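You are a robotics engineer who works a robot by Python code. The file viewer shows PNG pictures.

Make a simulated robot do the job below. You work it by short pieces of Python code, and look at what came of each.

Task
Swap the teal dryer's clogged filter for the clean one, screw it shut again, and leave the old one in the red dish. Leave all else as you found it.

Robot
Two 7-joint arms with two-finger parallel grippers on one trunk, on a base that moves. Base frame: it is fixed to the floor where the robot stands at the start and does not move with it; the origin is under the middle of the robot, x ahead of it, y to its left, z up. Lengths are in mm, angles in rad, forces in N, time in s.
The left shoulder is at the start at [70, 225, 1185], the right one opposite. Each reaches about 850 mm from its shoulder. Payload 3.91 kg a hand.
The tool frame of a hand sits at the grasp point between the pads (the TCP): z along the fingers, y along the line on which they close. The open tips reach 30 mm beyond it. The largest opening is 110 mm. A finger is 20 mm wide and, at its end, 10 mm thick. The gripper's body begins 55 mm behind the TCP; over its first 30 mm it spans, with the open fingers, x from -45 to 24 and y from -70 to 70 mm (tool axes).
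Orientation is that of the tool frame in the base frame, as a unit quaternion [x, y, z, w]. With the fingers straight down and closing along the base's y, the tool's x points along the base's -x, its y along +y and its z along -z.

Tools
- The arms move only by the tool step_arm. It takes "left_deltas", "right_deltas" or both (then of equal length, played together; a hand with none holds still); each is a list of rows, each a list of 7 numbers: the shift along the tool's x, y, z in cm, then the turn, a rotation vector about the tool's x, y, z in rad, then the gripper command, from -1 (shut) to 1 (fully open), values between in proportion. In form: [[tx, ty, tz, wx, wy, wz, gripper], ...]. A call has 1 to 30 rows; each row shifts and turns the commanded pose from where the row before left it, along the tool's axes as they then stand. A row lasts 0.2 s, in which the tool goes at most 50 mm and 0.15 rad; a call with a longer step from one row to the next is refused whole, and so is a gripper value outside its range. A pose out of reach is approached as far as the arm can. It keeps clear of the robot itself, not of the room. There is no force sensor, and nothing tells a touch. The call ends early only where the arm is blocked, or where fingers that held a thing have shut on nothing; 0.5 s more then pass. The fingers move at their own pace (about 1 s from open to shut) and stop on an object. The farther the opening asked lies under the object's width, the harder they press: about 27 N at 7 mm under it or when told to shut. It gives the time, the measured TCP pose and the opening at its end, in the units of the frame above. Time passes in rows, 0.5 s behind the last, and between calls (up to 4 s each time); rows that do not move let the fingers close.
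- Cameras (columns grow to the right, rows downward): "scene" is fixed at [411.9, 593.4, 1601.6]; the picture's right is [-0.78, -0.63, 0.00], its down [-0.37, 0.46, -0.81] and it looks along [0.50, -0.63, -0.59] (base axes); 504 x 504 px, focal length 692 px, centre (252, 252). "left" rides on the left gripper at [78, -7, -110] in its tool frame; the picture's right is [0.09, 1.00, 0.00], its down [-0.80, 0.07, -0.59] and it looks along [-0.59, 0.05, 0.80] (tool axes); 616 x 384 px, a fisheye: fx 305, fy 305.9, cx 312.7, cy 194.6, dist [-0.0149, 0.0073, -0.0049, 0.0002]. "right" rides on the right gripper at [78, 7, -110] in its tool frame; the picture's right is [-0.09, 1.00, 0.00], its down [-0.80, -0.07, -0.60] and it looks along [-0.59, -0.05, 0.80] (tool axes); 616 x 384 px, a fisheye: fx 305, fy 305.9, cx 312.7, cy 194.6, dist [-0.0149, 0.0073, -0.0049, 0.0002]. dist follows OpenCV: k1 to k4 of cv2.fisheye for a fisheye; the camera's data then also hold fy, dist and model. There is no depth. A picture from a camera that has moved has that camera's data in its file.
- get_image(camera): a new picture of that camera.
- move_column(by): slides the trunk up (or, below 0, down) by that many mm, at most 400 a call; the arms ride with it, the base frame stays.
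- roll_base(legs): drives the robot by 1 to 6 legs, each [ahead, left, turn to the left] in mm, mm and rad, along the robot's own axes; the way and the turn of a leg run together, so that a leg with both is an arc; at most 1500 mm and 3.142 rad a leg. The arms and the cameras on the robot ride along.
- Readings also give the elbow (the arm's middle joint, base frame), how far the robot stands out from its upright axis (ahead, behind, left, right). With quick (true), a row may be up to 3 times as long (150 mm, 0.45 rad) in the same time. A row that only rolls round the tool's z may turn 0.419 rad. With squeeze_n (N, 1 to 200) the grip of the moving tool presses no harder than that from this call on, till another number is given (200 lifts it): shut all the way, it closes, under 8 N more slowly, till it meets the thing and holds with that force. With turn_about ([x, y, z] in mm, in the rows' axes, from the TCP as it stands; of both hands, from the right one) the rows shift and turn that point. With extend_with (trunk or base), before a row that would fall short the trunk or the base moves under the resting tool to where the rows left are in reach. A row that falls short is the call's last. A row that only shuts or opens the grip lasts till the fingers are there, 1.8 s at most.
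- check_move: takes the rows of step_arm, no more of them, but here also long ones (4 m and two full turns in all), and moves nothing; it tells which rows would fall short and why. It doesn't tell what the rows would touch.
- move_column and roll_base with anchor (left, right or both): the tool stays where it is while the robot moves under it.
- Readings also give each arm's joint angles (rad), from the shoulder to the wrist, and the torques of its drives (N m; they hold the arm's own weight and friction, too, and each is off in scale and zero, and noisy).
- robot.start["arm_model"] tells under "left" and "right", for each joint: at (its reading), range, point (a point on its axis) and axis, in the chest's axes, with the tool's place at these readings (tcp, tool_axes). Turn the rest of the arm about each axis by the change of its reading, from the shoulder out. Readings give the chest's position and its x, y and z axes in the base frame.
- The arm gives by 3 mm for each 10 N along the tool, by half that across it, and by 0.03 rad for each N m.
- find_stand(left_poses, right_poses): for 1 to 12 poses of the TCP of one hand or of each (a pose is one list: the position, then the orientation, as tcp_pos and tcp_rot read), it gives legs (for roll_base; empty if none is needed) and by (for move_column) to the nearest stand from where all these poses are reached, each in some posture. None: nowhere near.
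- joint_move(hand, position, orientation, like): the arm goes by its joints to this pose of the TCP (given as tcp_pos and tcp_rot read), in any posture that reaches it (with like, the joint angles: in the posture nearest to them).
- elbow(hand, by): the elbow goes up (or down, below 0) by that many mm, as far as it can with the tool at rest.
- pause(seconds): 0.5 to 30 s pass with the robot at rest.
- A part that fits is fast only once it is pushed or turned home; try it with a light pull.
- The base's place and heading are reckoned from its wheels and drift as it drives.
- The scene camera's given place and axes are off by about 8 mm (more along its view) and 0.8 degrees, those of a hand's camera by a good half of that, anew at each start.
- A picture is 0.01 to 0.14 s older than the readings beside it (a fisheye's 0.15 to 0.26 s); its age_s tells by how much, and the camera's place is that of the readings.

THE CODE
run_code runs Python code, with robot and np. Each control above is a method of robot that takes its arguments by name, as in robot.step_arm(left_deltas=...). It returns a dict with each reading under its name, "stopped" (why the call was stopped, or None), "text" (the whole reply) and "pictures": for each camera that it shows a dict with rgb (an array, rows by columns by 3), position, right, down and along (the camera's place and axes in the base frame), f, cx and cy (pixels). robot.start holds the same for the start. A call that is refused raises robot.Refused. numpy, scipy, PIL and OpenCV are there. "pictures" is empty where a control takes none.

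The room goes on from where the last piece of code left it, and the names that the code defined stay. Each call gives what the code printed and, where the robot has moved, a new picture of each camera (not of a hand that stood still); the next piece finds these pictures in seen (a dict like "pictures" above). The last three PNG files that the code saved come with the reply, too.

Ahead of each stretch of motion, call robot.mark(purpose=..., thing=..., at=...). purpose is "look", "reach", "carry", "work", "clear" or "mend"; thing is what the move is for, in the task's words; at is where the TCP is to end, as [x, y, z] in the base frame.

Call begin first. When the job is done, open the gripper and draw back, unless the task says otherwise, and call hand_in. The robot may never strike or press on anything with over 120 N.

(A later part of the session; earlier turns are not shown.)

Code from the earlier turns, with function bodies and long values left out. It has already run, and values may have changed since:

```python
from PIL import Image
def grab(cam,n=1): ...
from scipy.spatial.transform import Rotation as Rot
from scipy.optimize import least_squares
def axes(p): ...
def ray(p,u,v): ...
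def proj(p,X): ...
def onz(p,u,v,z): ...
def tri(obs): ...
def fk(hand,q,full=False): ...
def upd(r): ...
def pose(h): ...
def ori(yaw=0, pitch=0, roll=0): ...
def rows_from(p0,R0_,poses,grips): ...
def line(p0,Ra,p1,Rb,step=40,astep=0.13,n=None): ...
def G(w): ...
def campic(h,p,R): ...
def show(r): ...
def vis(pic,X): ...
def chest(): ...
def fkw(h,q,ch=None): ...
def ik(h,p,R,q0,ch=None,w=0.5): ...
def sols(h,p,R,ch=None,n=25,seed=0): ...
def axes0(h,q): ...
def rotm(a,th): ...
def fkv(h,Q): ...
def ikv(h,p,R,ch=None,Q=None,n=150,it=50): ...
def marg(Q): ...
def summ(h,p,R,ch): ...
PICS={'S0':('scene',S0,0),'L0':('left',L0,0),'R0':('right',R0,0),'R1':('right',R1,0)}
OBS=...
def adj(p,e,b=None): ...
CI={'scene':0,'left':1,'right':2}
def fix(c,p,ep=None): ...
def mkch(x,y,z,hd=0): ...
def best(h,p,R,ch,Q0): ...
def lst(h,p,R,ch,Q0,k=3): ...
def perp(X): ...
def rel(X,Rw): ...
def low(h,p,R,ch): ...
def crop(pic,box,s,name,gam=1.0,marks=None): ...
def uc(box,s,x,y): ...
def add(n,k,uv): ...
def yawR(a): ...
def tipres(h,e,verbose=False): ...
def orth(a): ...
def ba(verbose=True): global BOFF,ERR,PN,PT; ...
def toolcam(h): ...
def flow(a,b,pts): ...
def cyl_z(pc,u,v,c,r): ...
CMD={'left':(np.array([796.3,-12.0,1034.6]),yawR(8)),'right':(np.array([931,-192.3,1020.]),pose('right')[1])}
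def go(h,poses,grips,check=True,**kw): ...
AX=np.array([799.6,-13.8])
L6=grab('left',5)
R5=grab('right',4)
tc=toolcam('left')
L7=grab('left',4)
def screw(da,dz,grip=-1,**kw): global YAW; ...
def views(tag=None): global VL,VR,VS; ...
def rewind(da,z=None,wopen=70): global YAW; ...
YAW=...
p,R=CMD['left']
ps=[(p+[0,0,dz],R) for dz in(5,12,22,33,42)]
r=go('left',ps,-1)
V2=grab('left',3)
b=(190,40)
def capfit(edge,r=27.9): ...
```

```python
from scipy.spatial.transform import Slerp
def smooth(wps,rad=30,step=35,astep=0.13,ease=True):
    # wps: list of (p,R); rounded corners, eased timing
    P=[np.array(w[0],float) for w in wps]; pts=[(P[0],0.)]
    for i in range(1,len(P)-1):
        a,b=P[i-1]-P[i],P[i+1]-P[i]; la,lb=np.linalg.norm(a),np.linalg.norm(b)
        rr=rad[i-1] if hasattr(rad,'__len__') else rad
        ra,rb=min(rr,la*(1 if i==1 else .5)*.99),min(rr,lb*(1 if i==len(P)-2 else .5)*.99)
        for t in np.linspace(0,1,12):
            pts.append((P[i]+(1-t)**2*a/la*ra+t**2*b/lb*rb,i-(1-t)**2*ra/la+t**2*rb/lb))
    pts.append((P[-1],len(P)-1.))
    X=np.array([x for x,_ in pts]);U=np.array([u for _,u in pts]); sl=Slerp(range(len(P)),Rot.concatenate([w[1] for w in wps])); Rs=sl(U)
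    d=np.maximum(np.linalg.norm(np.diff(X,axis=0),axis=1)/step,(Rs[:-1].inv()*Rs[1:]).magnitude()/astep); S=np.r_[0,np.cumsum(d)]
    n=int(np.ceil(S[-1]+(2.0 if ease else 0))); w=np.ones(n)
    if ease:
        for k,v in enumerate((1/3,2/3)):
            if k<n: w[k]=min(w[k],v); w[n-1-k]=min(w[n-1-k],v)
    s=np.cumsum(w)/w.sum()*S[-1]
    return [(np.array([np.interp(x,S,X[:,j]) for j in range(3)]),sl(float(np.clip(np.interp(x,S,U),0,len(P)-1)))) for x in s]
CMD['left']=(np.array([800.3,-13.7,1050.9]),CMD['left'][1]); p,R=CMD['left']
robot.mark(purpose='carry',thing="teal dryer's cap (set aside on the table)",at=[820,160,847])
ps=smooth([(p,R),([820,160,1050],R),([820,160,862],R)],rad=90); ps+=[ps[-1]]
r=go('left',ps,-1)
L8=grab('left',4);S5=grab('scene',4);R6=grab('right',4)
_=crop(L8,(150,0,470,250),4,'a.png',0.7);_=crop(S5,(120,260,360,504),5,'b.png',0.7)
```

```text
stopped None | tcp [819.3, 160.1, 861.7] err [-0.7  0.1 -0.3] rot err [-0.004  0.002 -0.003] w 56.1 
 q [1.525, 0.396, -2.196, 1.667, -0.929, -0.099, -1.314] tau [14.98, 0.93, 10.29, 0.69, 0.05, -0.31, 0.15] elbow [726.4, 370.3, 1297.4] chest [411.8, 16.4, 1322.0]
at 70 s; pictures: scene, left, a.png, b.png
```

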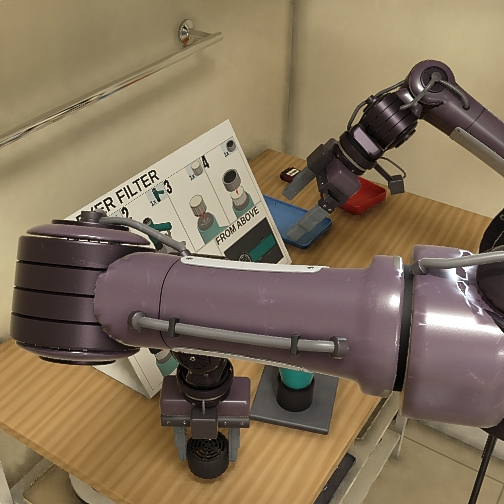

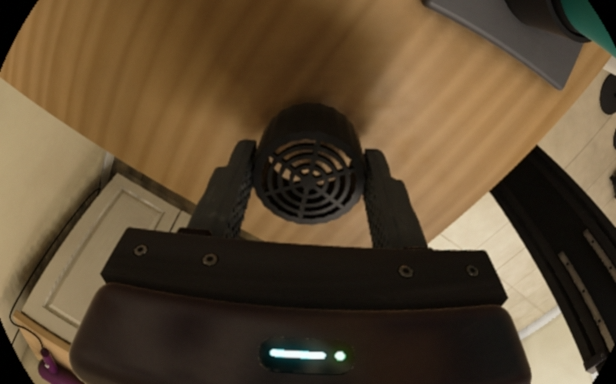

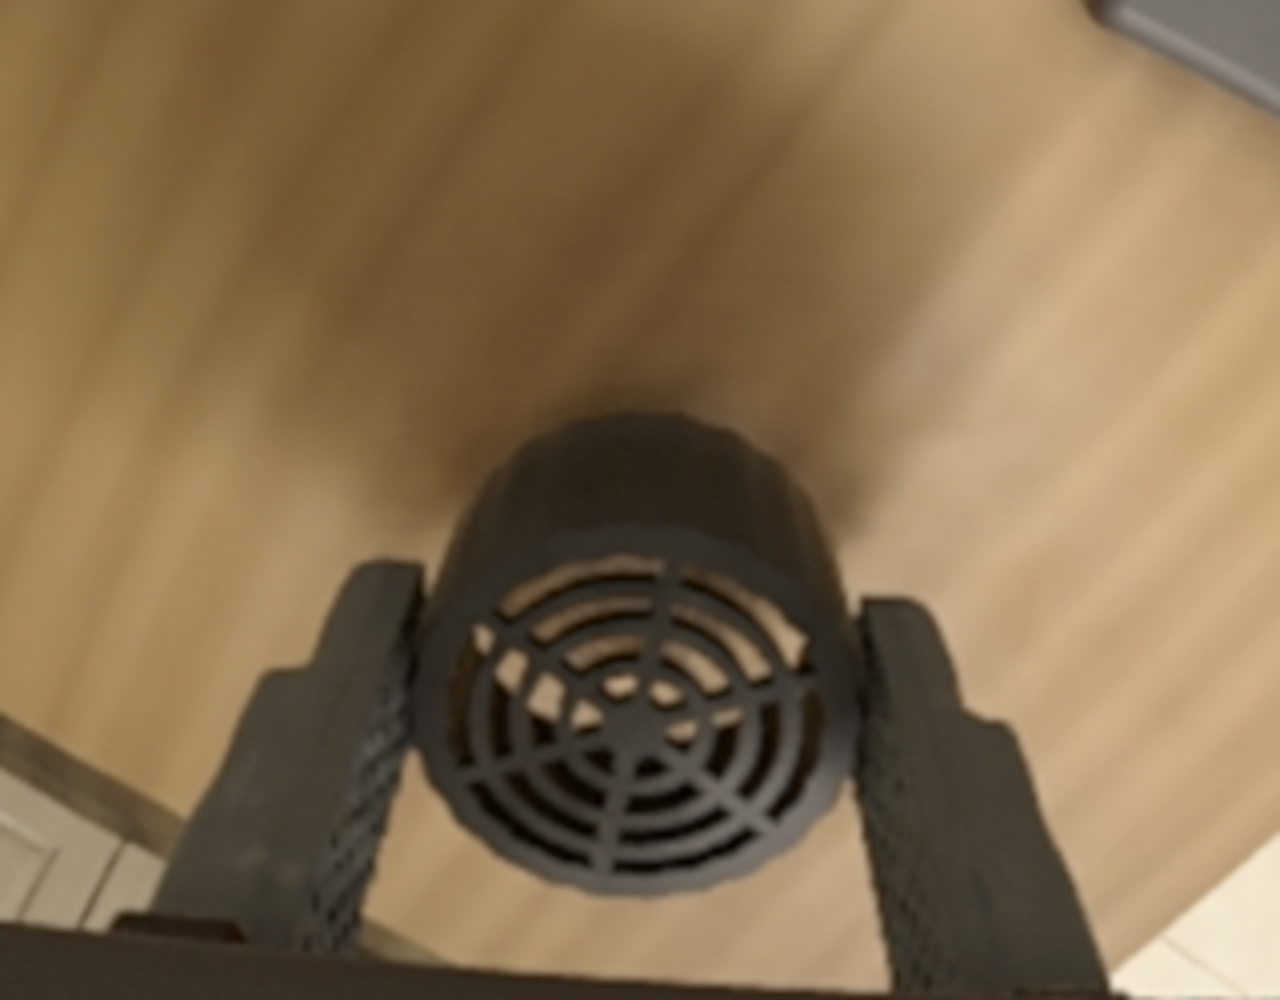

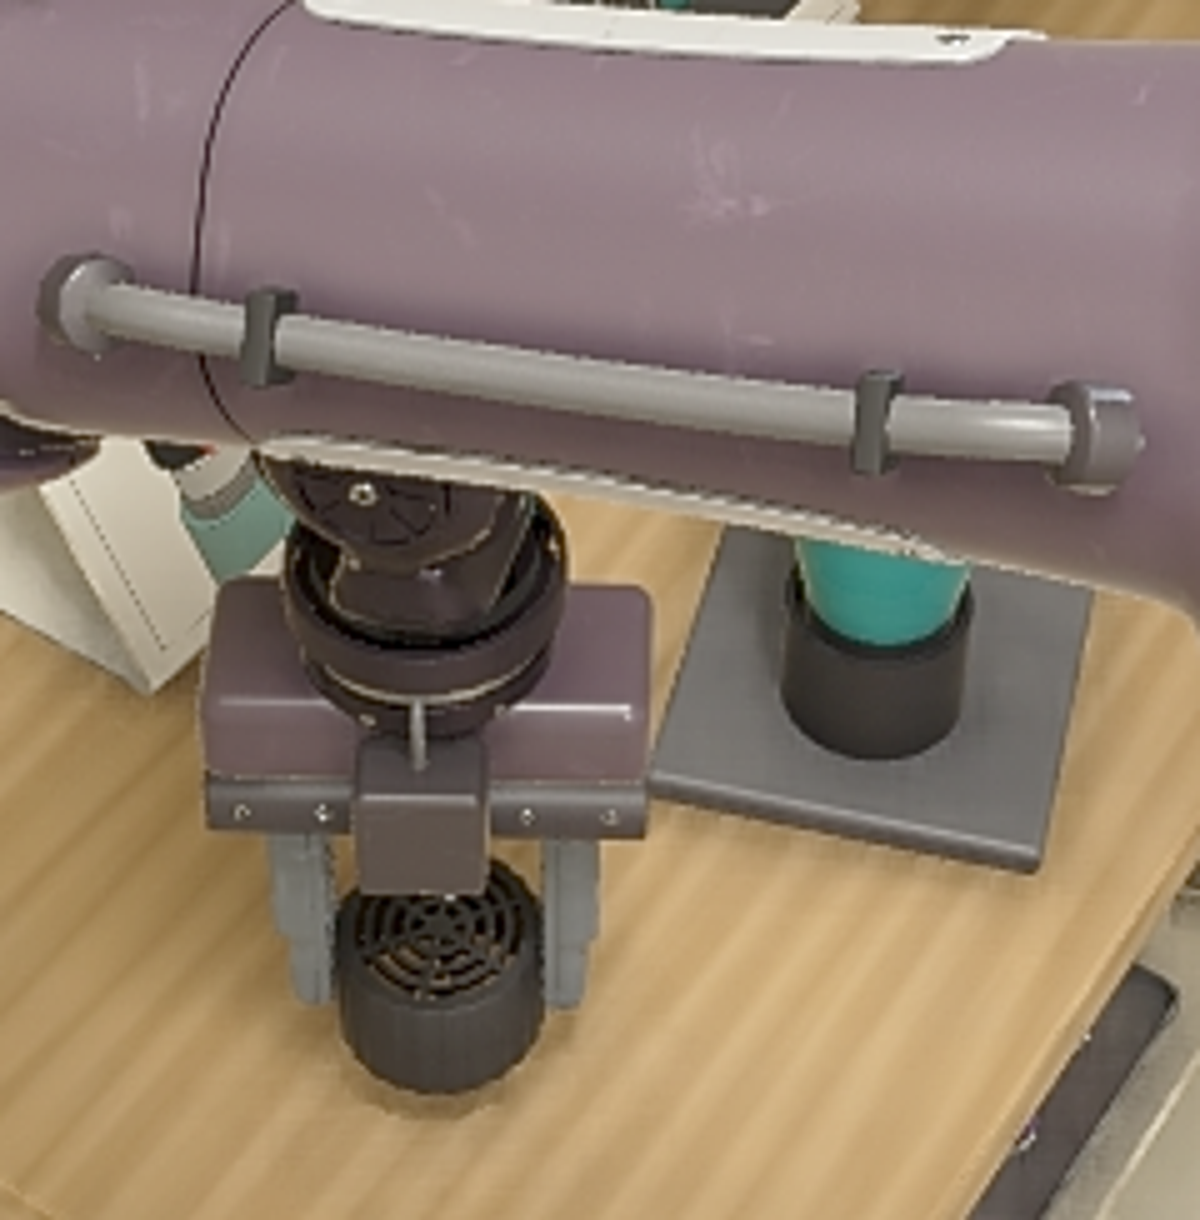

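```python
fl=fix('left',L8); print(proj(fl,[PT['pB'],PT['pC'],PT['pC']-[0,0,8]]))
print('capB',tri([(PC['S0'],*OBS['pB']['S0']),(fl,562,86.5)]),tri([(PC['L6'],*OBS['pB']['L6']),(fl,562,86.5)]))
print('cap top',tri([(PC['S0'],*uc((120,260),5,440,928)),(fl,*uc((150,0),4,636,727))]))
_=crop(R6,(530,50,616,160),10,'a.png',0.8)
_=crop(L8,(400,0,616,120),5,'b.png',0.8)
```

```text
[[561.604  90.408]
 [426.718   3.968]
 [421.873   3.522]]
capB (array([727.163,   3.094, 806.775]), [array([ 0.1, -0.1]), array([-0.3, -0.2])]) (array([727.732,   5.205, 808.89 ]), [array([-1.4,  0.6]), array([-0.5,  1.9])])
cap top (array([818.911, 159.163, 851.172]), [array([-0.1,  0. ]), array([ 0.3, -0.3])])
at 70 s; pictures: a.png, b.png
```

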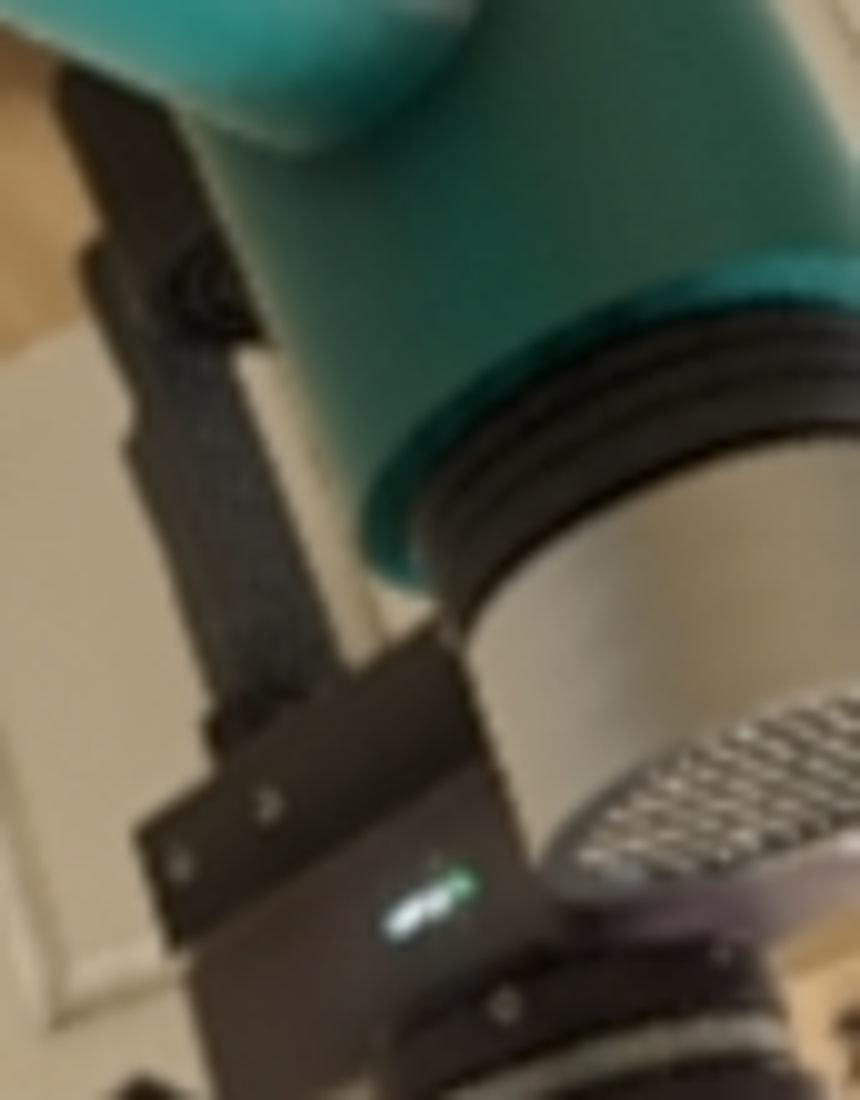

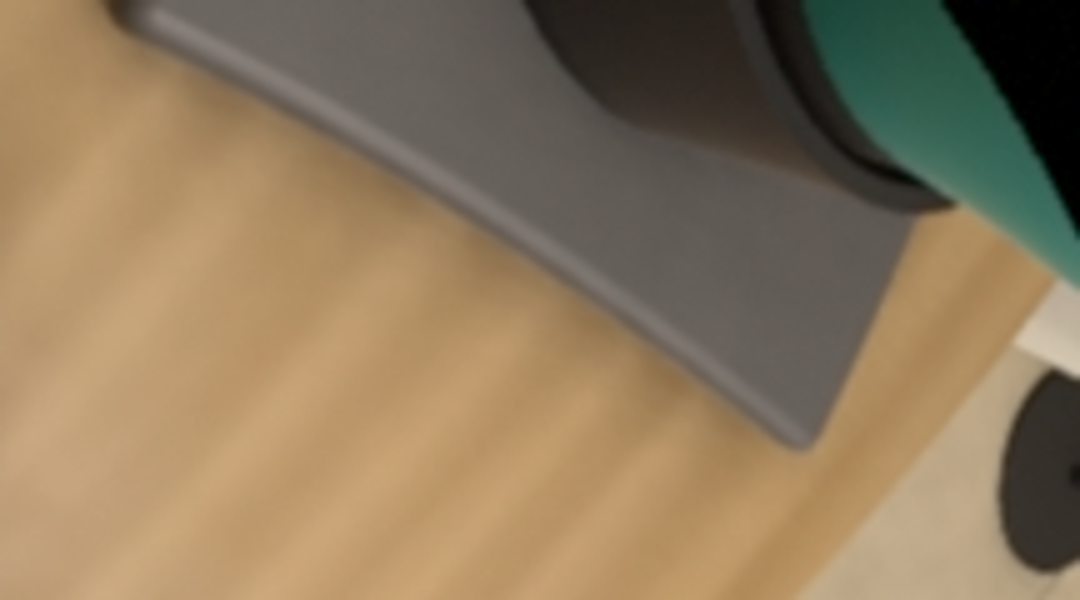

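```python
p,R=CMD['left']
ps=[(np.array([820,160,z]),R) for z in(854,849,846,845,845)]
r=go('left',ps,-1); L9=grab('left',3); S6=grab('scene',3)
robot.mark(purpose='reach',thing="mesh sleeve over the clogged filter",at=[*map(float,AX),1005])
p,R=CMD['left']; PARK=(p.copy(),R)
ps=[(p,R)]+smooth([(p,R),([820,160,1050],R),([*AX,1050],R),([*AX,1032],R)],rad=[90,15]); ps+=[ps[-1]]
r=go('left',ps,G(70))
L10=grab('left',4);S7=grab('scene',4);R7=grab('right',4)
print('cap in hand',flow(L8,L9,[(309,181)]),'scene',flow(S5,S6,[(207.5,445)]),flow(S6,S7,[(207.5,453)]))
_=crop(L10,(200,30,420,220),5,'a.png',0.7);_=crop(S7,(160,260,360,504),4,'b.png',0.7)
```

```text
stopped None | tcp [819.3, 159.5, 843.9] err [-0.7 -0.5 -1.1] rot err [-0.005  0.003 -0.003] w 56.1 
 q [1.459, 0.405, -2.154, 1.623, -0.944, -0.133, -1.36] tau [15.22, 0.77, 10.08, 0.72, 0.11, -0.28, 0.16] elbow [724.6, 374.2, 1277.2] chest [412.7, 15.9, 1318.4]
stopped None | tcp [800.2, -13.9, 1030.5] err [ 0.6 -0.1 -1.5] rot err [-0.004  0.002 -0.003] w 70.1 
 q [1.843, 0.003, -1.916, 1.714, -1.187, 0.218, -0.859] tau [14.48, 4.07, 11.37, -1.48, 0.13, -0.2, 0.08] elbow [748.0, 254.2, 1394.1] chest [412.2, 14.3, 1321.3]
cap in hand [[ -1.576 -17.912]] scene [[0.283 8.943]] [[ 0.983 -0.72 ]]
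at 76 s; pictures: scene, left, a.png, b.png
```

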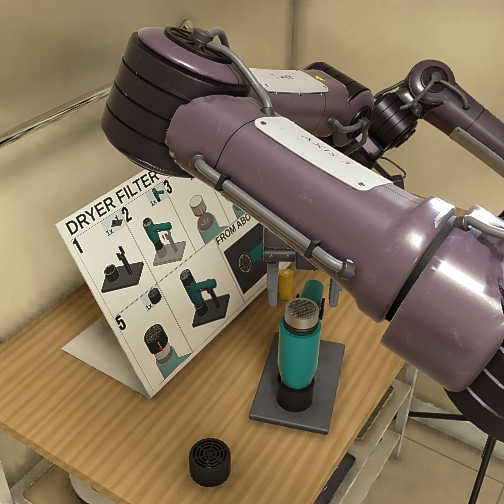

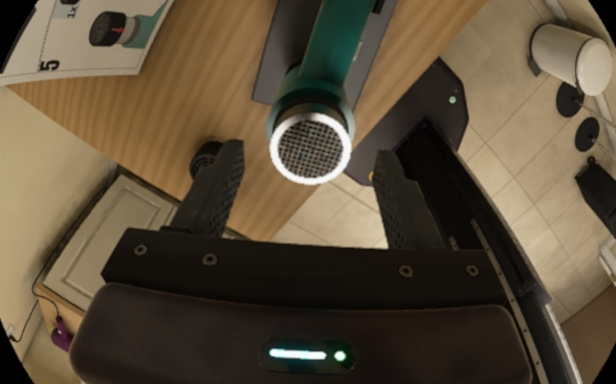

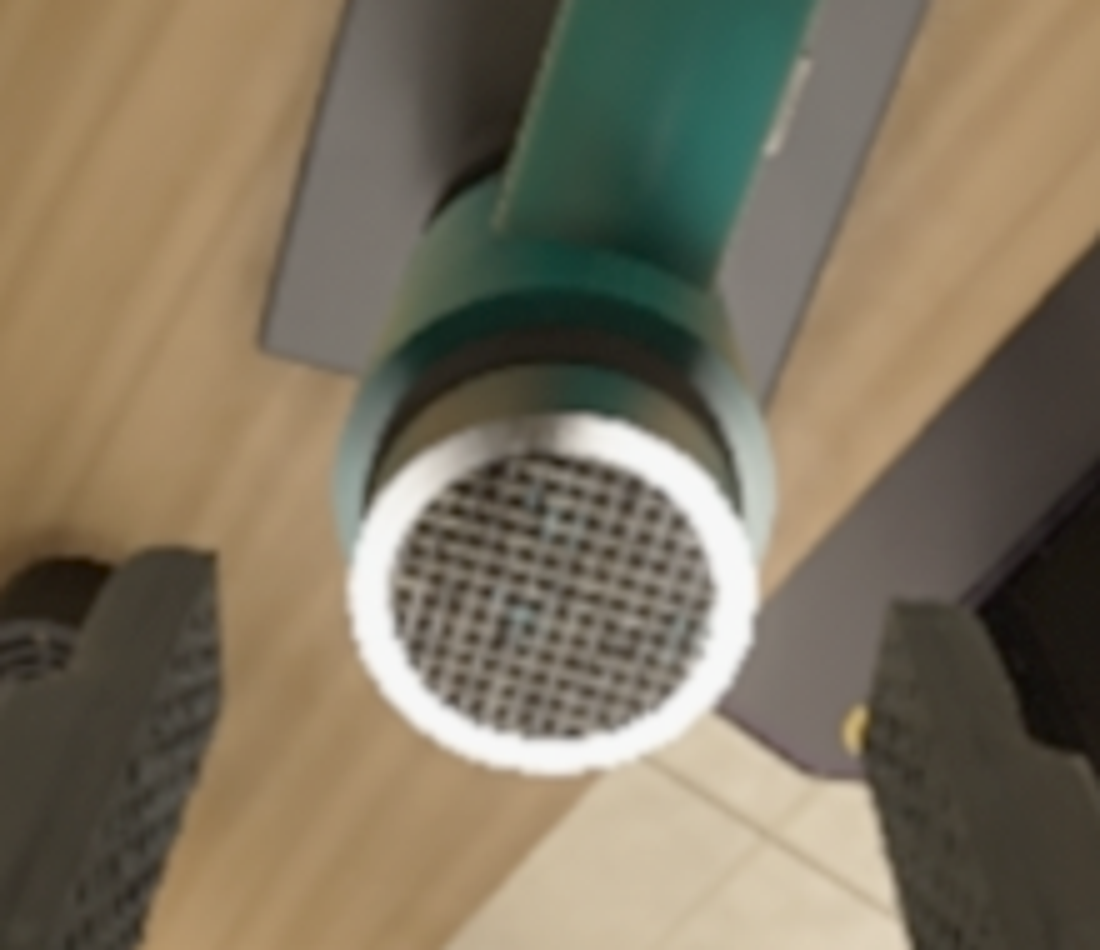

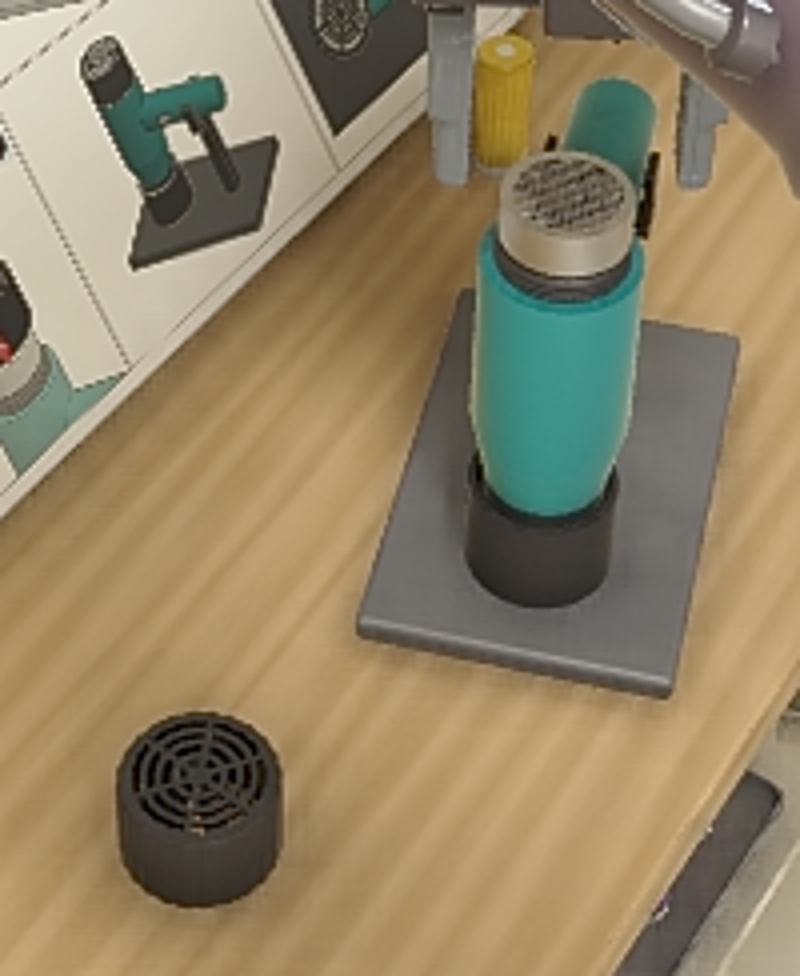

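```python
def cmdcam(h,pic=None):
    d=adj(campic(h,*CMD[h]),ERR[CI[h]])
    if pic is not None: d['rgb']=pic['rgb']
    return d
SC=PC['S0']; RW=PC['R4']
def circfit(obs,x0,r=None,z=None):
    def f(x):
        o=[np.linalg.norm(onz(pc,*uv,x[2])[:2]-x[:2])-x[3] for pc,uvs in obs for uv in uvs]
        if r: o.append((x[3]-r)*20)
        if z: o.append((x[2]-z)*20)
        return o
    s=least_squares(f,x0); return s.x.round(2),s.fun.round(1)
cL=cmdcam('left',L10); b=(200,30)
eL=[uc(b,5,*xy) for xy in((350,595),(760,600),(560,413),(550,774),(410,465),(700,465),(410,724),(700,724))]
eS=[uc((160,260),4,*xy) for xy in((501,192),(636,196),(568,151),(568,236))]
eR=[uc((530,50),10,*xy) for xy in((537,875),(590,803),(700,738),(850,682),(600,908),(700,898),(850,848))]
print(circfit([(cL,eL),(SC,eS)],[800,-14,990,23]));print(circfit([(cL,eL),(SC,eS),(RW,eR)],[800,-14,990,23]))
print(circfit([(fix('left',L10),eL),(SC,eS)],[800,-14,990,23]))
c=np.array([800,-14.])
print('sleeve top/bottom, shoulder (right cam)',cyl_z(RW,*uc((530,50),10,790,700),c,22.5),cyl_z(RW,*uc((530,50),10,690,463),c,22.5),cyl_z(RW,*uc((530,50),10,620,345),c,23.5),cyl_z(RW,*uc((530,50),10,605,318),c,28))
print('scene',cyl_z(SC,*uc((160,260),4,568,236),c,22.5),cyl_z(SC,*uc((160,260),4,566,277),c,22.5),cyl_z(SC,*uc((160,260),4,564,302),c,23.5))
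```

```text
(array([798.29, -12.82, 989.05,  23.25]), array([ 0.3,  0.4,  0.3,  0.2,  0.3,  0.6,  0.6,  0.4, -0.4, -0.5, -1.3,
       -1. ]))
(array([798.24, -12.91, 988.72,  23.38]), array([ 0.3,  0.2,  0.1,  0.3,  0.2,  0.3,  0.7,  0.4, -0.4, -0.7, -1. ,
       -1.5, -0.2,  0.1,  0.2,  0.7, -0. ,  0.3,  0.2]))
(array([798.16, -13.86, 988.36,  23.18]), array([-0.1,  0.7,  0.3,  0.1,  0.1,  0.7,  0.3,  0.7,  0.4, -1.1, -1.1,
       -0.9]))
sleeve top/bottom, shoulder (right cam) 988.5741502964216 970.0078894436808 960.2596194499881 959.8076156039608
scene 987.5700019395955 969.2871824459024 958.8394701514661
at 76 s; pictures: none, as the robot has not moved
```

```python
p,R=CMD['left']; AS=np.array([798.5,-13.2])
robot.mark(purpose='reach',thing="mesh sleeve over the clogged filter",at=[*map(float,AS),1004])
ps=[(np.r_[AS,z],R) for z in(1022,1010,1004,1004,1004,1004)]
r=go('left',ps,[G(62)]*4+[-1,-1])
LSL=grab('left',4);RSL=grab('right',4);SSL=grab('scene',4)
robot.mark(purpose='carry',thing="mesh sleeve (lift off and hold aside)",at=[810,170,1075])
ps=[(np.r_[AS,z],R) for z in(1007,1012,1020,1030,1038,1038)]
r=go('left',ps,-1); views()
_=crop(LSL,(190,40,430,250),5,'c.png',0.7)
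print('switch flow',flow(R5,RSL,[(557,19)]),flow(R5,VR,[(557,19)]))
```

```text
stopped None | tcp [798.1, -12.1, 1003.6] err [-0.4  1.1 -0.4] rot err [-0.005  0.003 -0.001] w 44.4 
 q [1.791, -0.01, -1.96, 1.695, -1.152, 0.169, -0.869] tau [15.05, 4.75, 11.73, -1.09, -0.01, -0.37, 0.15] elbow [752.0, 252.5, 1379.0] chest [412.3, 14.3, 1321.3]
stopped None | tcp [798.9, -14.0, 1036.8] err [ 0.4 -0.8 -1.2] rot err [-0.005  0.003 -0.001] w 44.4 
 q [1.848, 0.012, -1.902, 1.724, -1.199, 0.223, -0.859] tau [14.21, 5.51, 11.4, -1.46, 0.14, -0.33, 0.15] elbow [746.7, 260.1, 1396.5] chest [412.4, 14.3, 1321.3]
switch flow [[-0.399  0.268]] [[-0.366  0.41 ]]
at 79 s; pictures: scene, left, a.png, b.png, c.png
```

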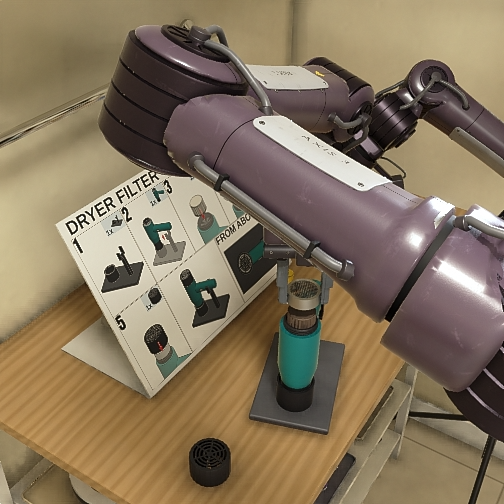

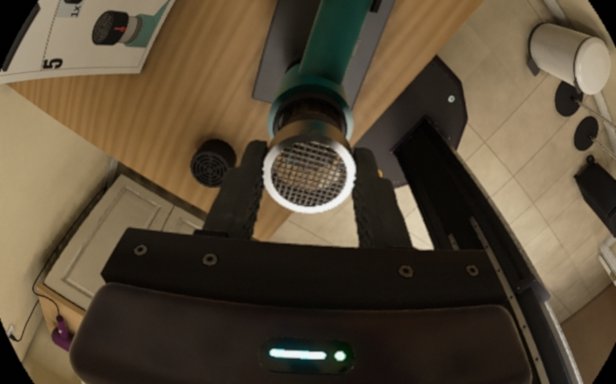

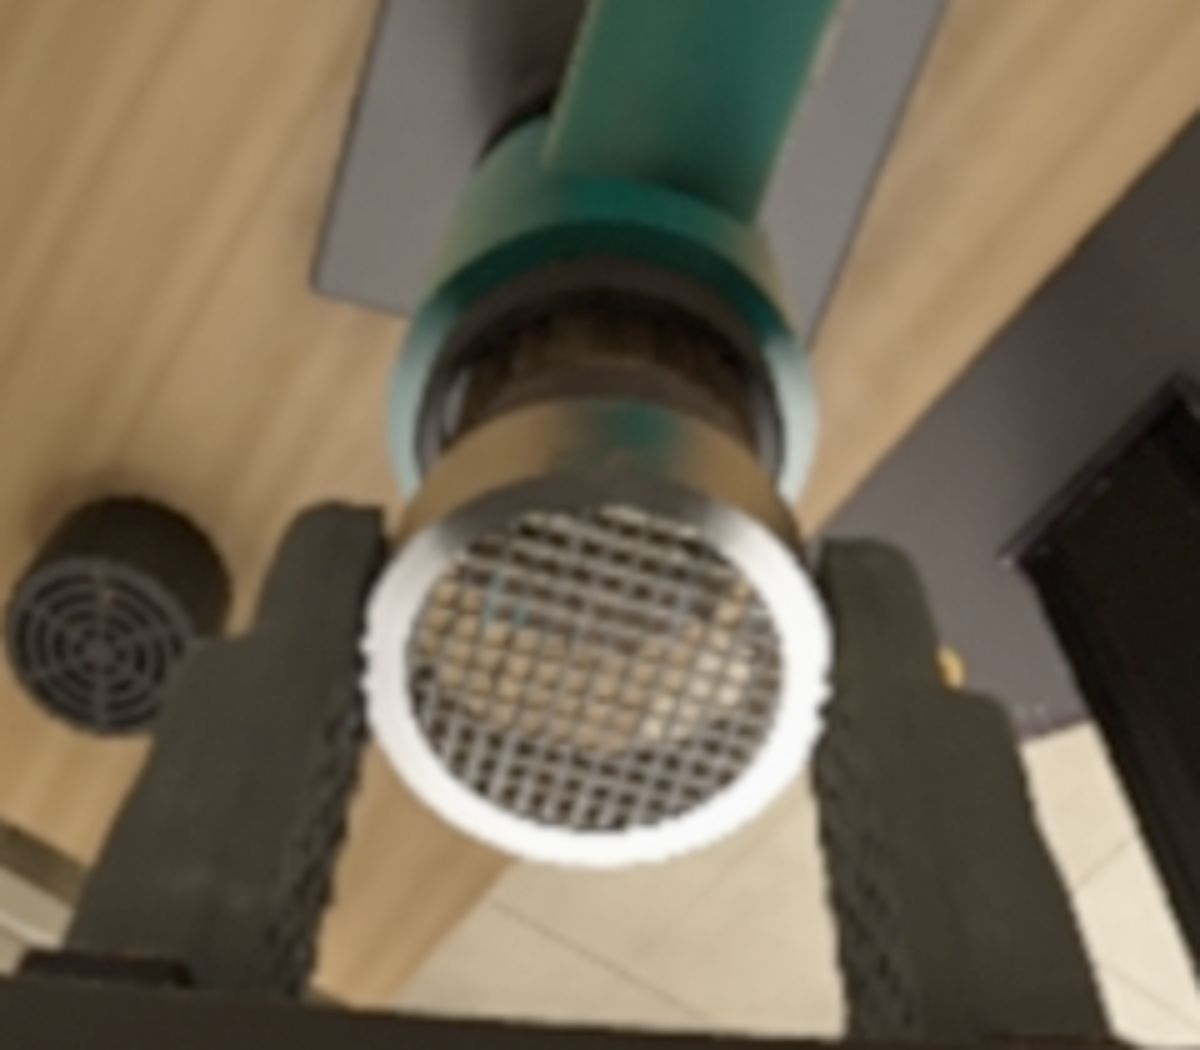

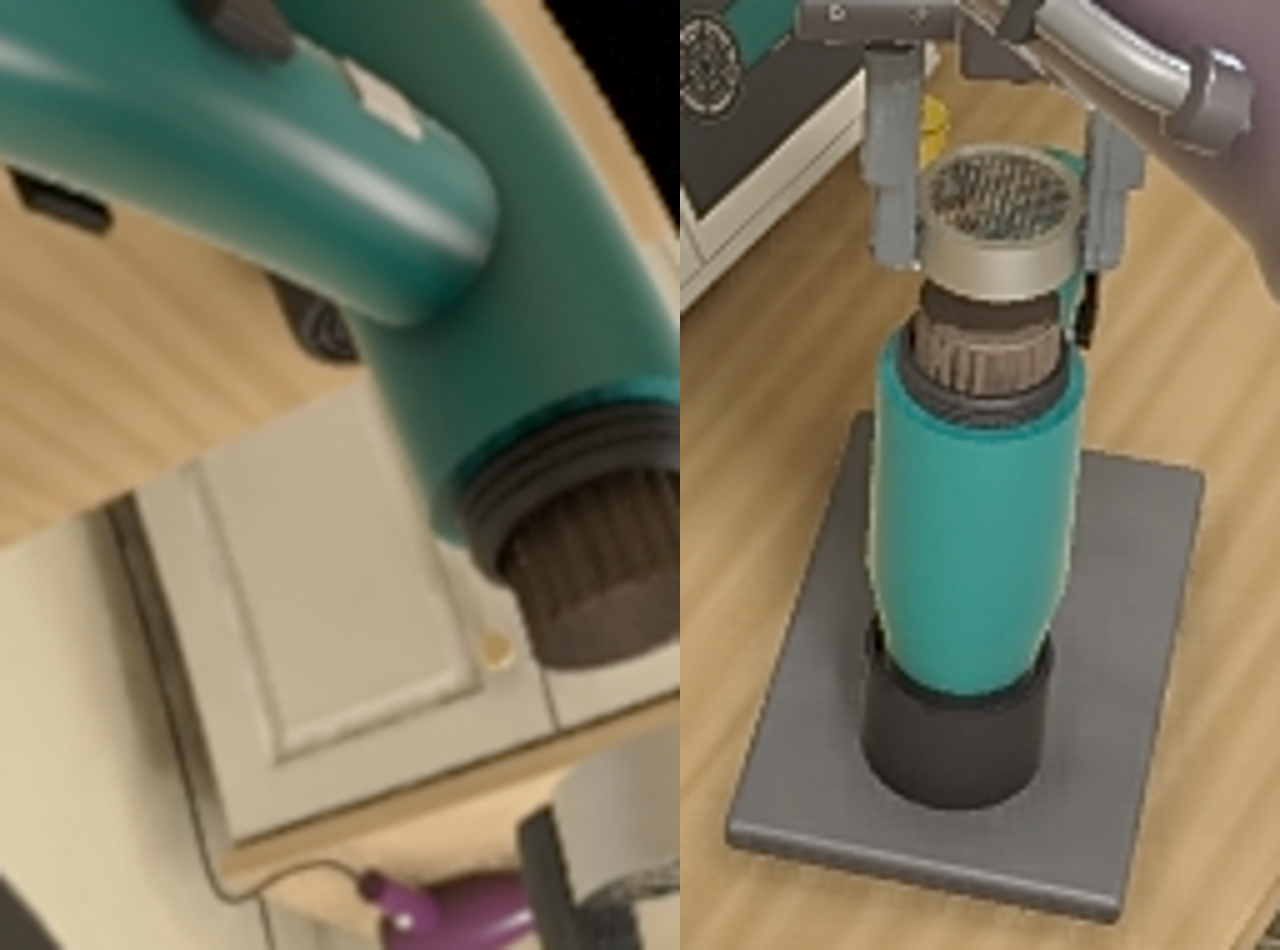

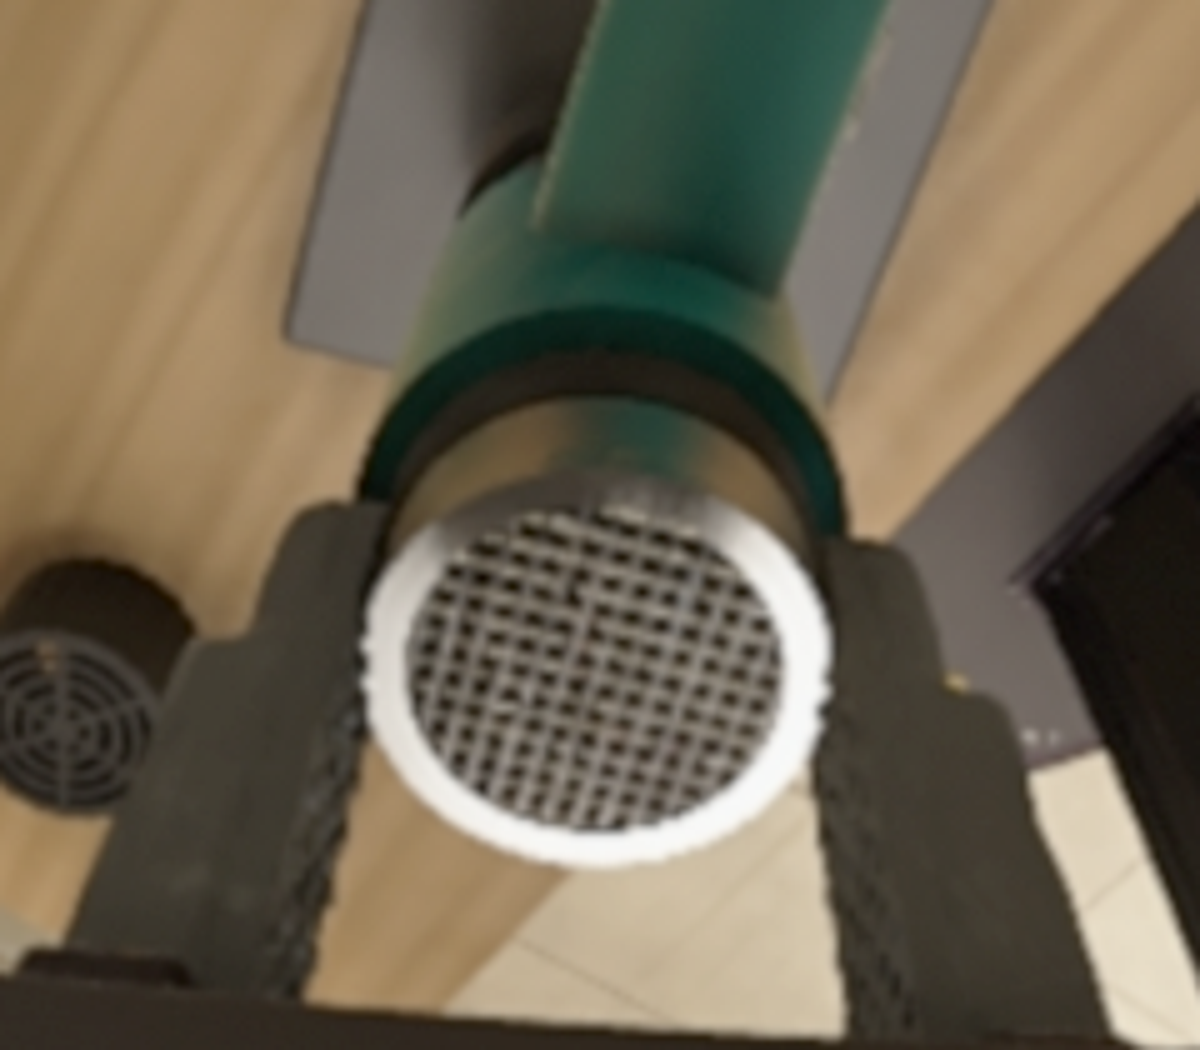

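```python
LREF,RREF,SREF=VL,VR,VS; CREF=CMD['left']
def go2(pl,gl,pr,gr):
    n=max(len(pl),len(pr)); pl=pl+[pl[-1]]*(n-len(pl)); pr=pr+[pr[-1]]*(n-len(pr))
    a=dict(left_deltas=np.round(rows_from(*CMD['left'],pl,[gl]*n),6).tolist(),right_deltas=np.round(rows_from(*CMD['right'],pr,[gr]*n),6).tolist())
    c=robot.check_move(**a)['text']
    if 'every row' not in c: print(c); return None
    r=upd(robot.step_arm(**a)); print('stopped',r['stopped'])
    for h,ps in(('left',pl),('right',pr)):
        CMD[h]=(np.array(ps[-1][0],float),ps[-1][1]) if not r['stopped'] else pose(h)
        print(h,r[h+'_tcp_pos'],'err',np.round(r[h+'_tcp_pos']-np.array(ps[-1][0]),1),(ps[-1][1].inv()*pose(h)[1]).as_rotvec().round(3),'w',r[h+'_gripper_width'],r[h+'_joint angles'],'elbow',r[h+'_elbow'])
    return r
TILT=32
def fgrip(c,ztip,yaw,s=4):
    R=ori(yaw,TILT); d=np.array([np.cos(np.radians(yaw)),np.sin(np.radians(yaw)),0])
    return np.r_[c[:2],ztip]+s*d-R.apply([0,0,30]),R
gp,gR=fgrip(AS,977.5,45); print(gp)
robot.mark(purpose='reach',thing="clogged filter",at=[float(x) for x in gp])
p,R=CMD['left']; pl=smooth([(p,R),([850,135,1115],yawR(175))])
p,R=CMD['right']; pr=[(p,R)]*3+smooth([(p,R),([850,-100,1030],ori(44,35))]); pr+=[pr[-1]]
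r=go2(pl,-1,pr,G(70))
L11=grab('left',4);R8=grab('right',4);S8=grab('scene',4)
```

```text
[ 790.087  -21.613 1002.941]
stopped None
left [849.1, 135.1, 1112.8] err [-0.9  0.1 -2.2] [-0.006  0.    -0.005] w 44.4 [2.094, 0.426, -2.007, 1.859, -1.23, 0.393, -0.344] elbow [693.9, 376.9, 1453.7]
right [849.5, -101.1, 1030.0] err [-0.5 -1.1  0. ] [ 0.003 -0.001 -0.003] w 70.0 [0.244, 0.89, -0.312, 2.265, -1.316, -0.586, 1.518] elbow [581.7, -422.1, 1134.3]
at 82 s; pictures: scene, right, left
```

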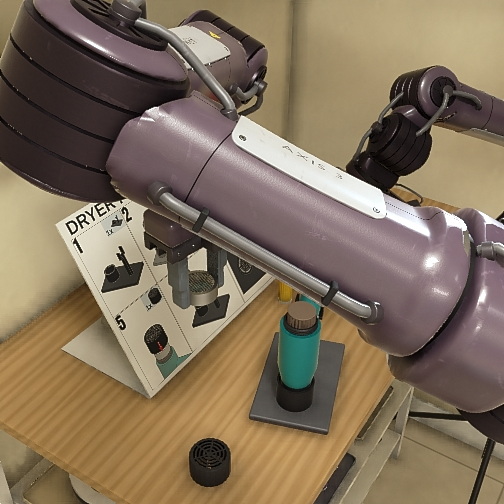

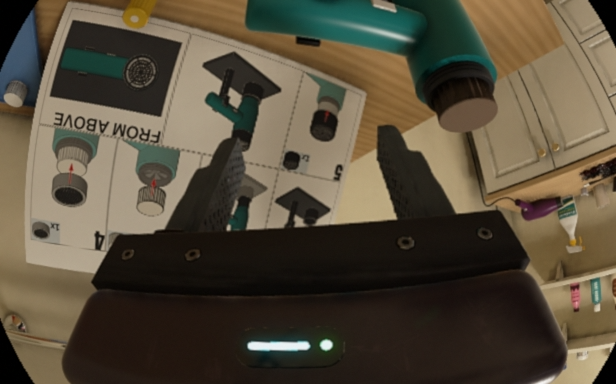

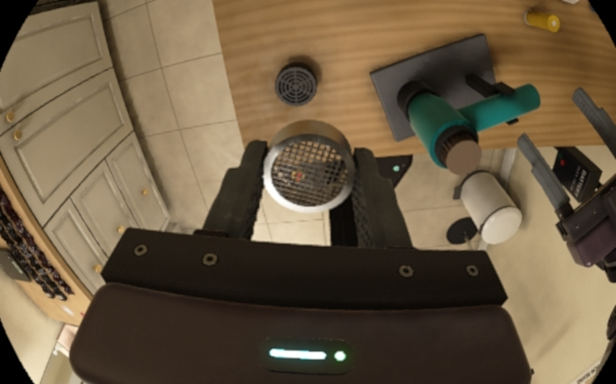

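```python
p,R=CMD['right']; pr=smooth([(p,R),(gp+[0,0,23],gR)]); pr+=[pr[-1]]
r=go('right',pr,G(60))
def views2(box=(200,40,420,230)):
    global VL,VR,VS
    VL=grab('left',4);VR=grab('right',4);VS=grab('scene',4)
    crop(VR,box,5,'a.png',0.7)
    a=crop(VL,(410,100,520,210),7,None,0.7);b=crop(VS,(262,275,339,352),10,None,0.7)
    Image.fromarray(np.hstack([a,b])).save('b.png')
views2(); R9=VR
Image.fromarray(np.hstack([crop(L11,(430,120,500,190),8,None,0.7),crop(S8,(266,285,336,355),8,None,0.7),crop(R8,(425,60,505,140),7,None,0.7)])).save('c.png')
```

```text
stopped None | tcp [790.9, -21.3, 1027.0] err [0.8 0.3 1.1] rot err [ 0.005 -0.001  0.005] w 59.9 
 q [0.627, 0.791, -0.845, 2.356, -1.422, -0.761, 1.967] tau [8.41, 1.57, 6.08, 3.16, 0.81, 0.06, 0.09] elbow [656.2, -391.3, 1149.1] chest [412.4, 16.1, 1319.5]
at 83 s; pictures: scene, right, a.png, b.png, c.png
```

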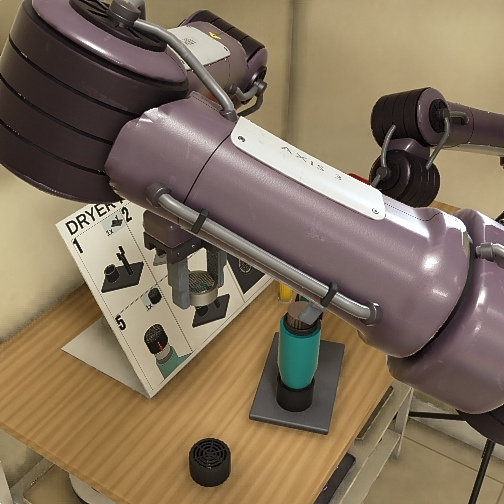

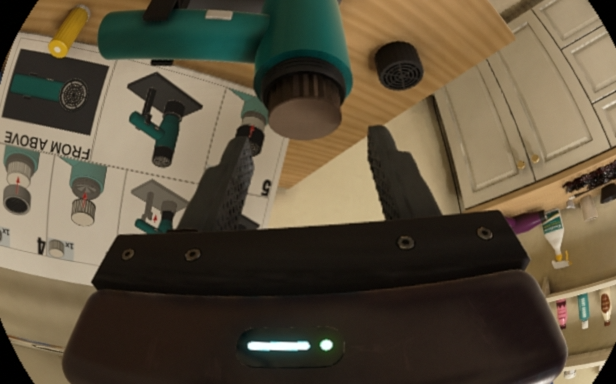

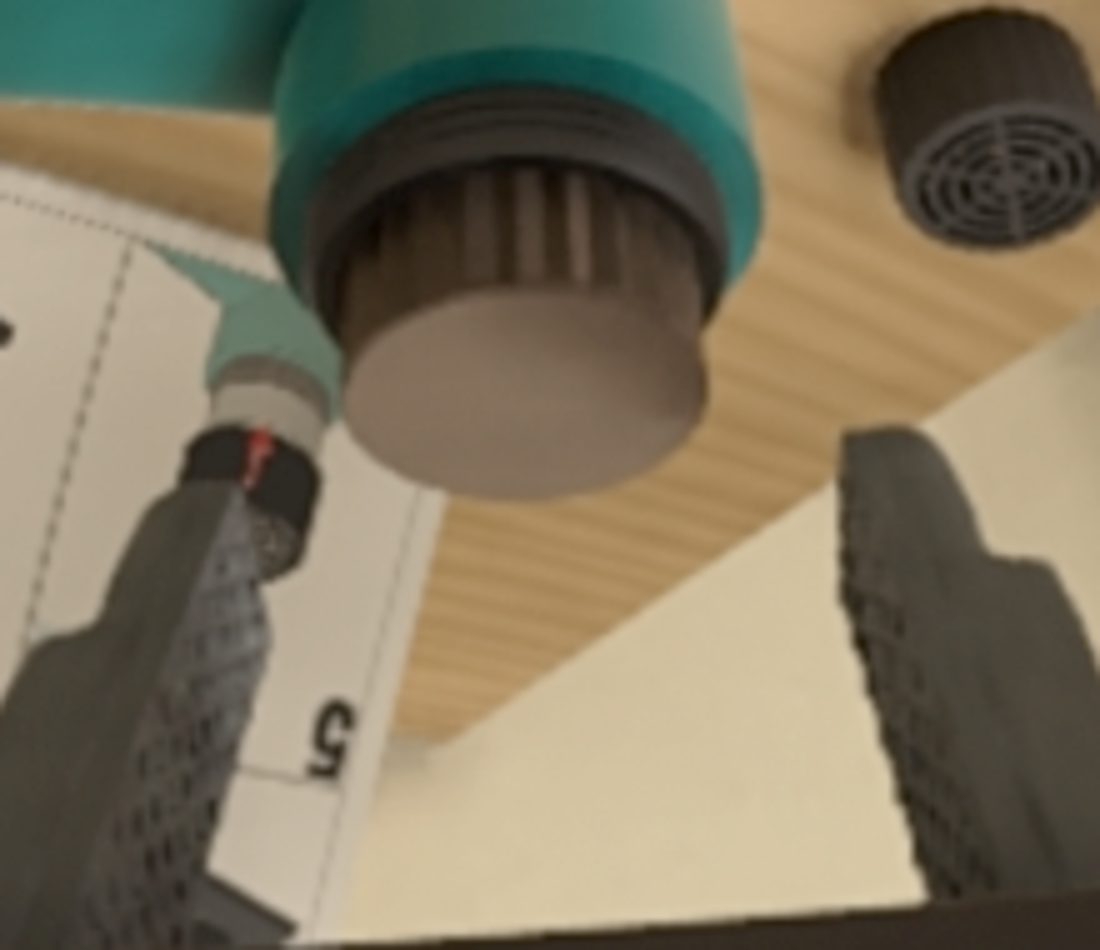

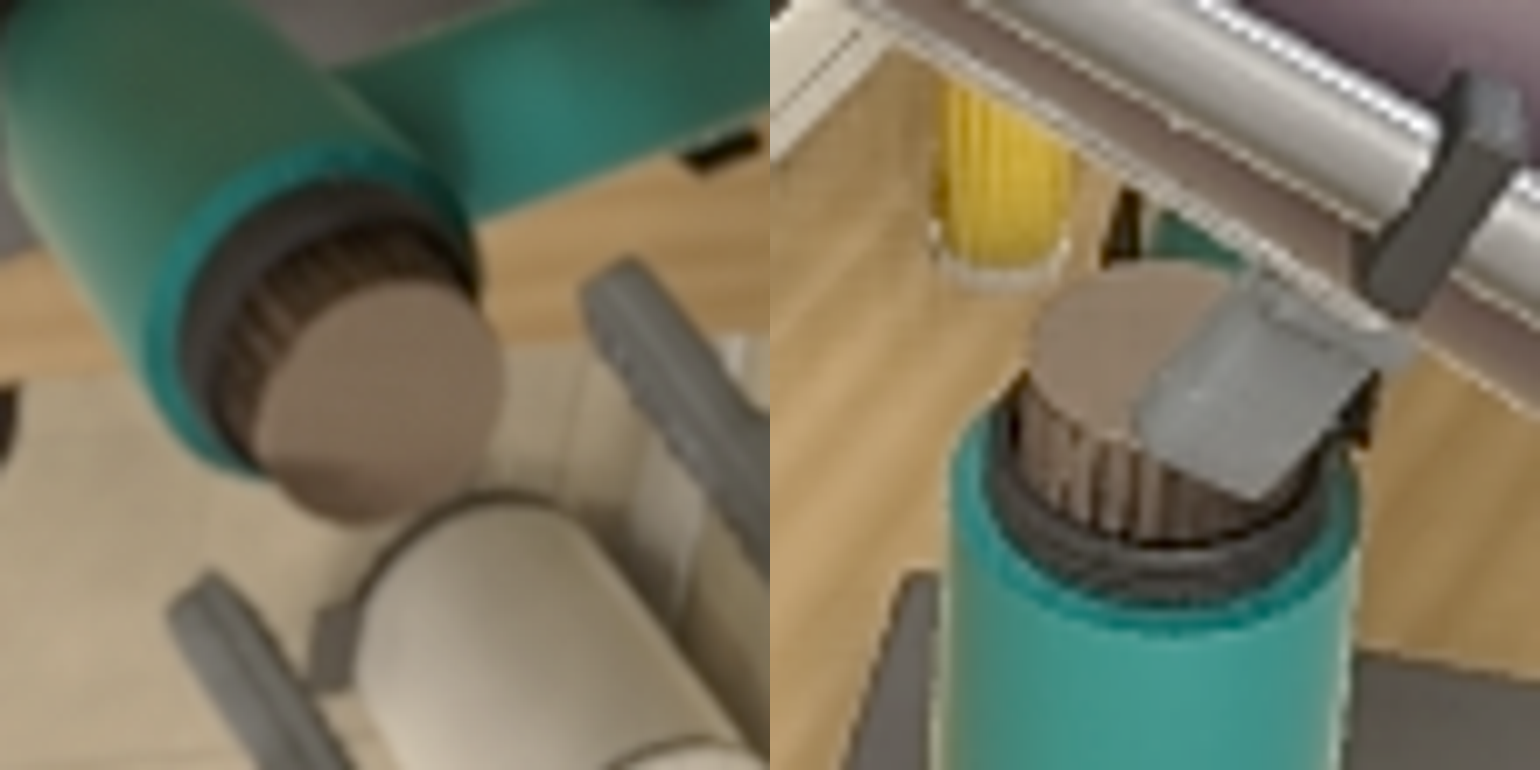

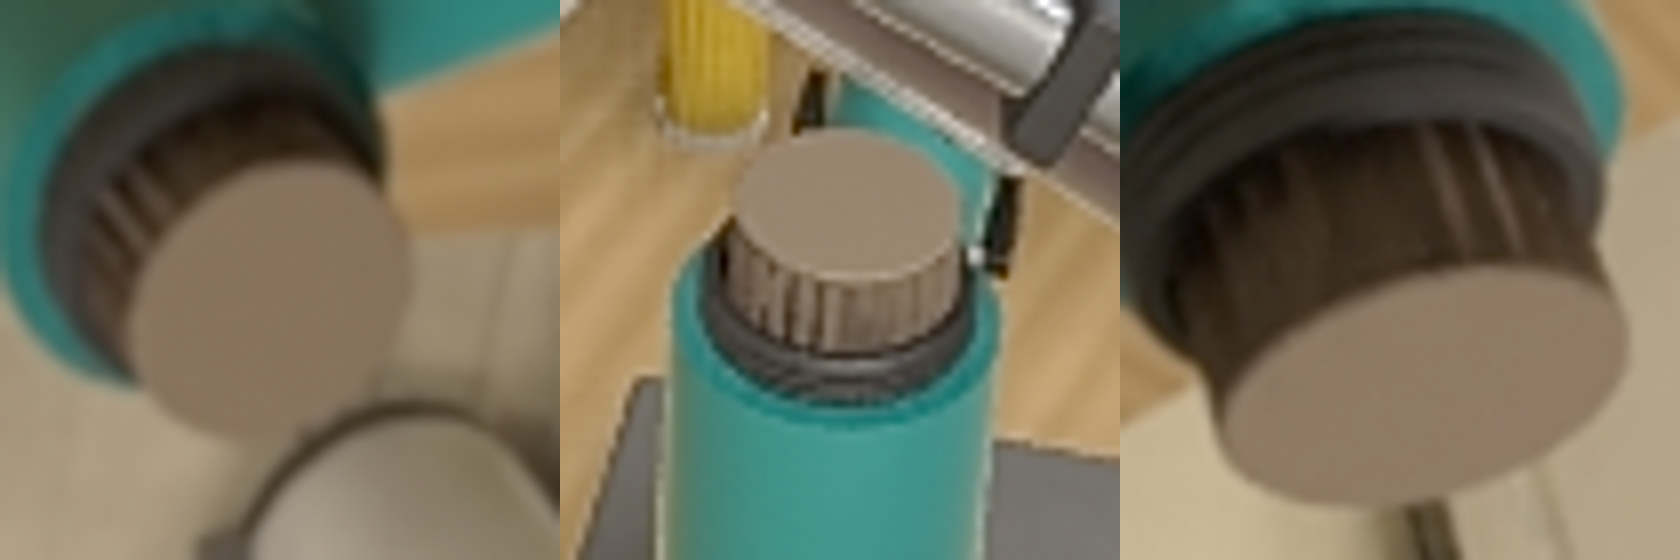

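```python
from scipy.ndimage import map_coordinates, gaussian_filter
def circ(x,ang): return np.c_[x[0]+x[3]*np.cos(ang),x[1]+x[3]*np.sin(ang),np.full(len(ang),x[2])]
def edges(pc,x,ang=None,w=2.5,thr=6):
    if ang is None: ang=np.arange(0,2*np.pi,np.pi/24)
    im=gaussian_filter(pc['rgb'].astype(float),(0.5,0.5,0)); uv=proj(pc,circ(x,ang)); t=proj(pc,circ(x,ang+.01))-uv; t/=np.linalg.norm(t,axis=1,keepdims=True); nn=np.c_[t[:,1],-t[:,0]]
    s=np.arange(-w,w+.01,.1); o=[]
    for a,n_ in zip(uv,nn):
        q=a+s[:,None]*n_
        if q.min()<1 or q[:,0].max()>im.shape[1]-2: continue
        f=lambda q:np.stack([map_coordinates(im[...,c],[q[:,1],q[:,0]],order=1) for c in range(3)],1)
        g=np.linalg.norm(f(q+.7*n_)-f(q-.7*n_),axis=1); i=g.argmax()
        if g[i]>thr and 0<i<len(s)-1: o.append(q[i])
    return o
def fitc(pc,seed,x0,r=None,z=None,ang=None):
    x=circfit([(pc,seed)],x0,r=r,z=z)[0] if seed is not None else np.array(x0,float)
    for k in range(2):
        e=edges(pc,x,ang,w=2.5-k); x,res=circfit([(pc,e)],x,r=r,z=z)
    return x,e,np.std(res)
c9=cmdcam('right',R9); c8=adj(campic('right',[850,-100,1030],ori(44,35)),ERR[2]); c8['rgb']=R8['rgb']; cl=cmdcam('left',L11); cs=dict(SC); cs['rgb']=S8['rgb']
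x0=[798.5,-13,985.5,19.5]
F={}
for k,pc,seed in(('R9',c9,[uc((200,40),5,*xy) for xy in((343,400),(708,380),(520,287),(520,501))]),('R8',c8,[uc((425,60),7,x-1120,y) for x,y in((1222,432),(1630,345),(1430,270),(1380,506))]),('L',cl,[uc((430,120),8,*xy) for xy in((129,330),(411,270),(310,161),(245,442))]),('S',cs,[uc((266,285),8,x-560,y) for x,y in((735,200),(960,208),(845,128),(850,279))])):
    x,e,sd=fitc(pc,seed,x0,z=985.5); F[k]=(pc,e); print(k,x,len(e),sd, circfit([(pc,e)],x,r=19.5)[0])
print(circfit([F['R9'],F['R8']],x0)[0],circfit([F['L'],F['S']],x0)[0],circfit(list(F.values()),x0)[0])
```

```text
R9 [800.22 -13.22 985.5   19.3 ] 46 0.30832716481254124 [801.22 -12.33 984.55  19.5 ]
R8 [800.05 -11.91 985.5   19.86] 46 0.29460210945822946 [799.27 -14.95 987.17  19.5 ]
L [797.7  -13.27 985.5   19.93] 44 0.48510658113627814 [800.66 -10.07 990.86  19.5 ]
S [797.68 -12.12 985.5   19.76] 45 0.6277642086813513 [792.11  -3.47 994.28  19.5 ]
[799.27 -14.11 986.63  19.34] [797.73 -12.92 985.18  19.84] [798.8  -12.69 985.83  19.7 ]
at 83 s; pictures: none, as the robot has not moved
```

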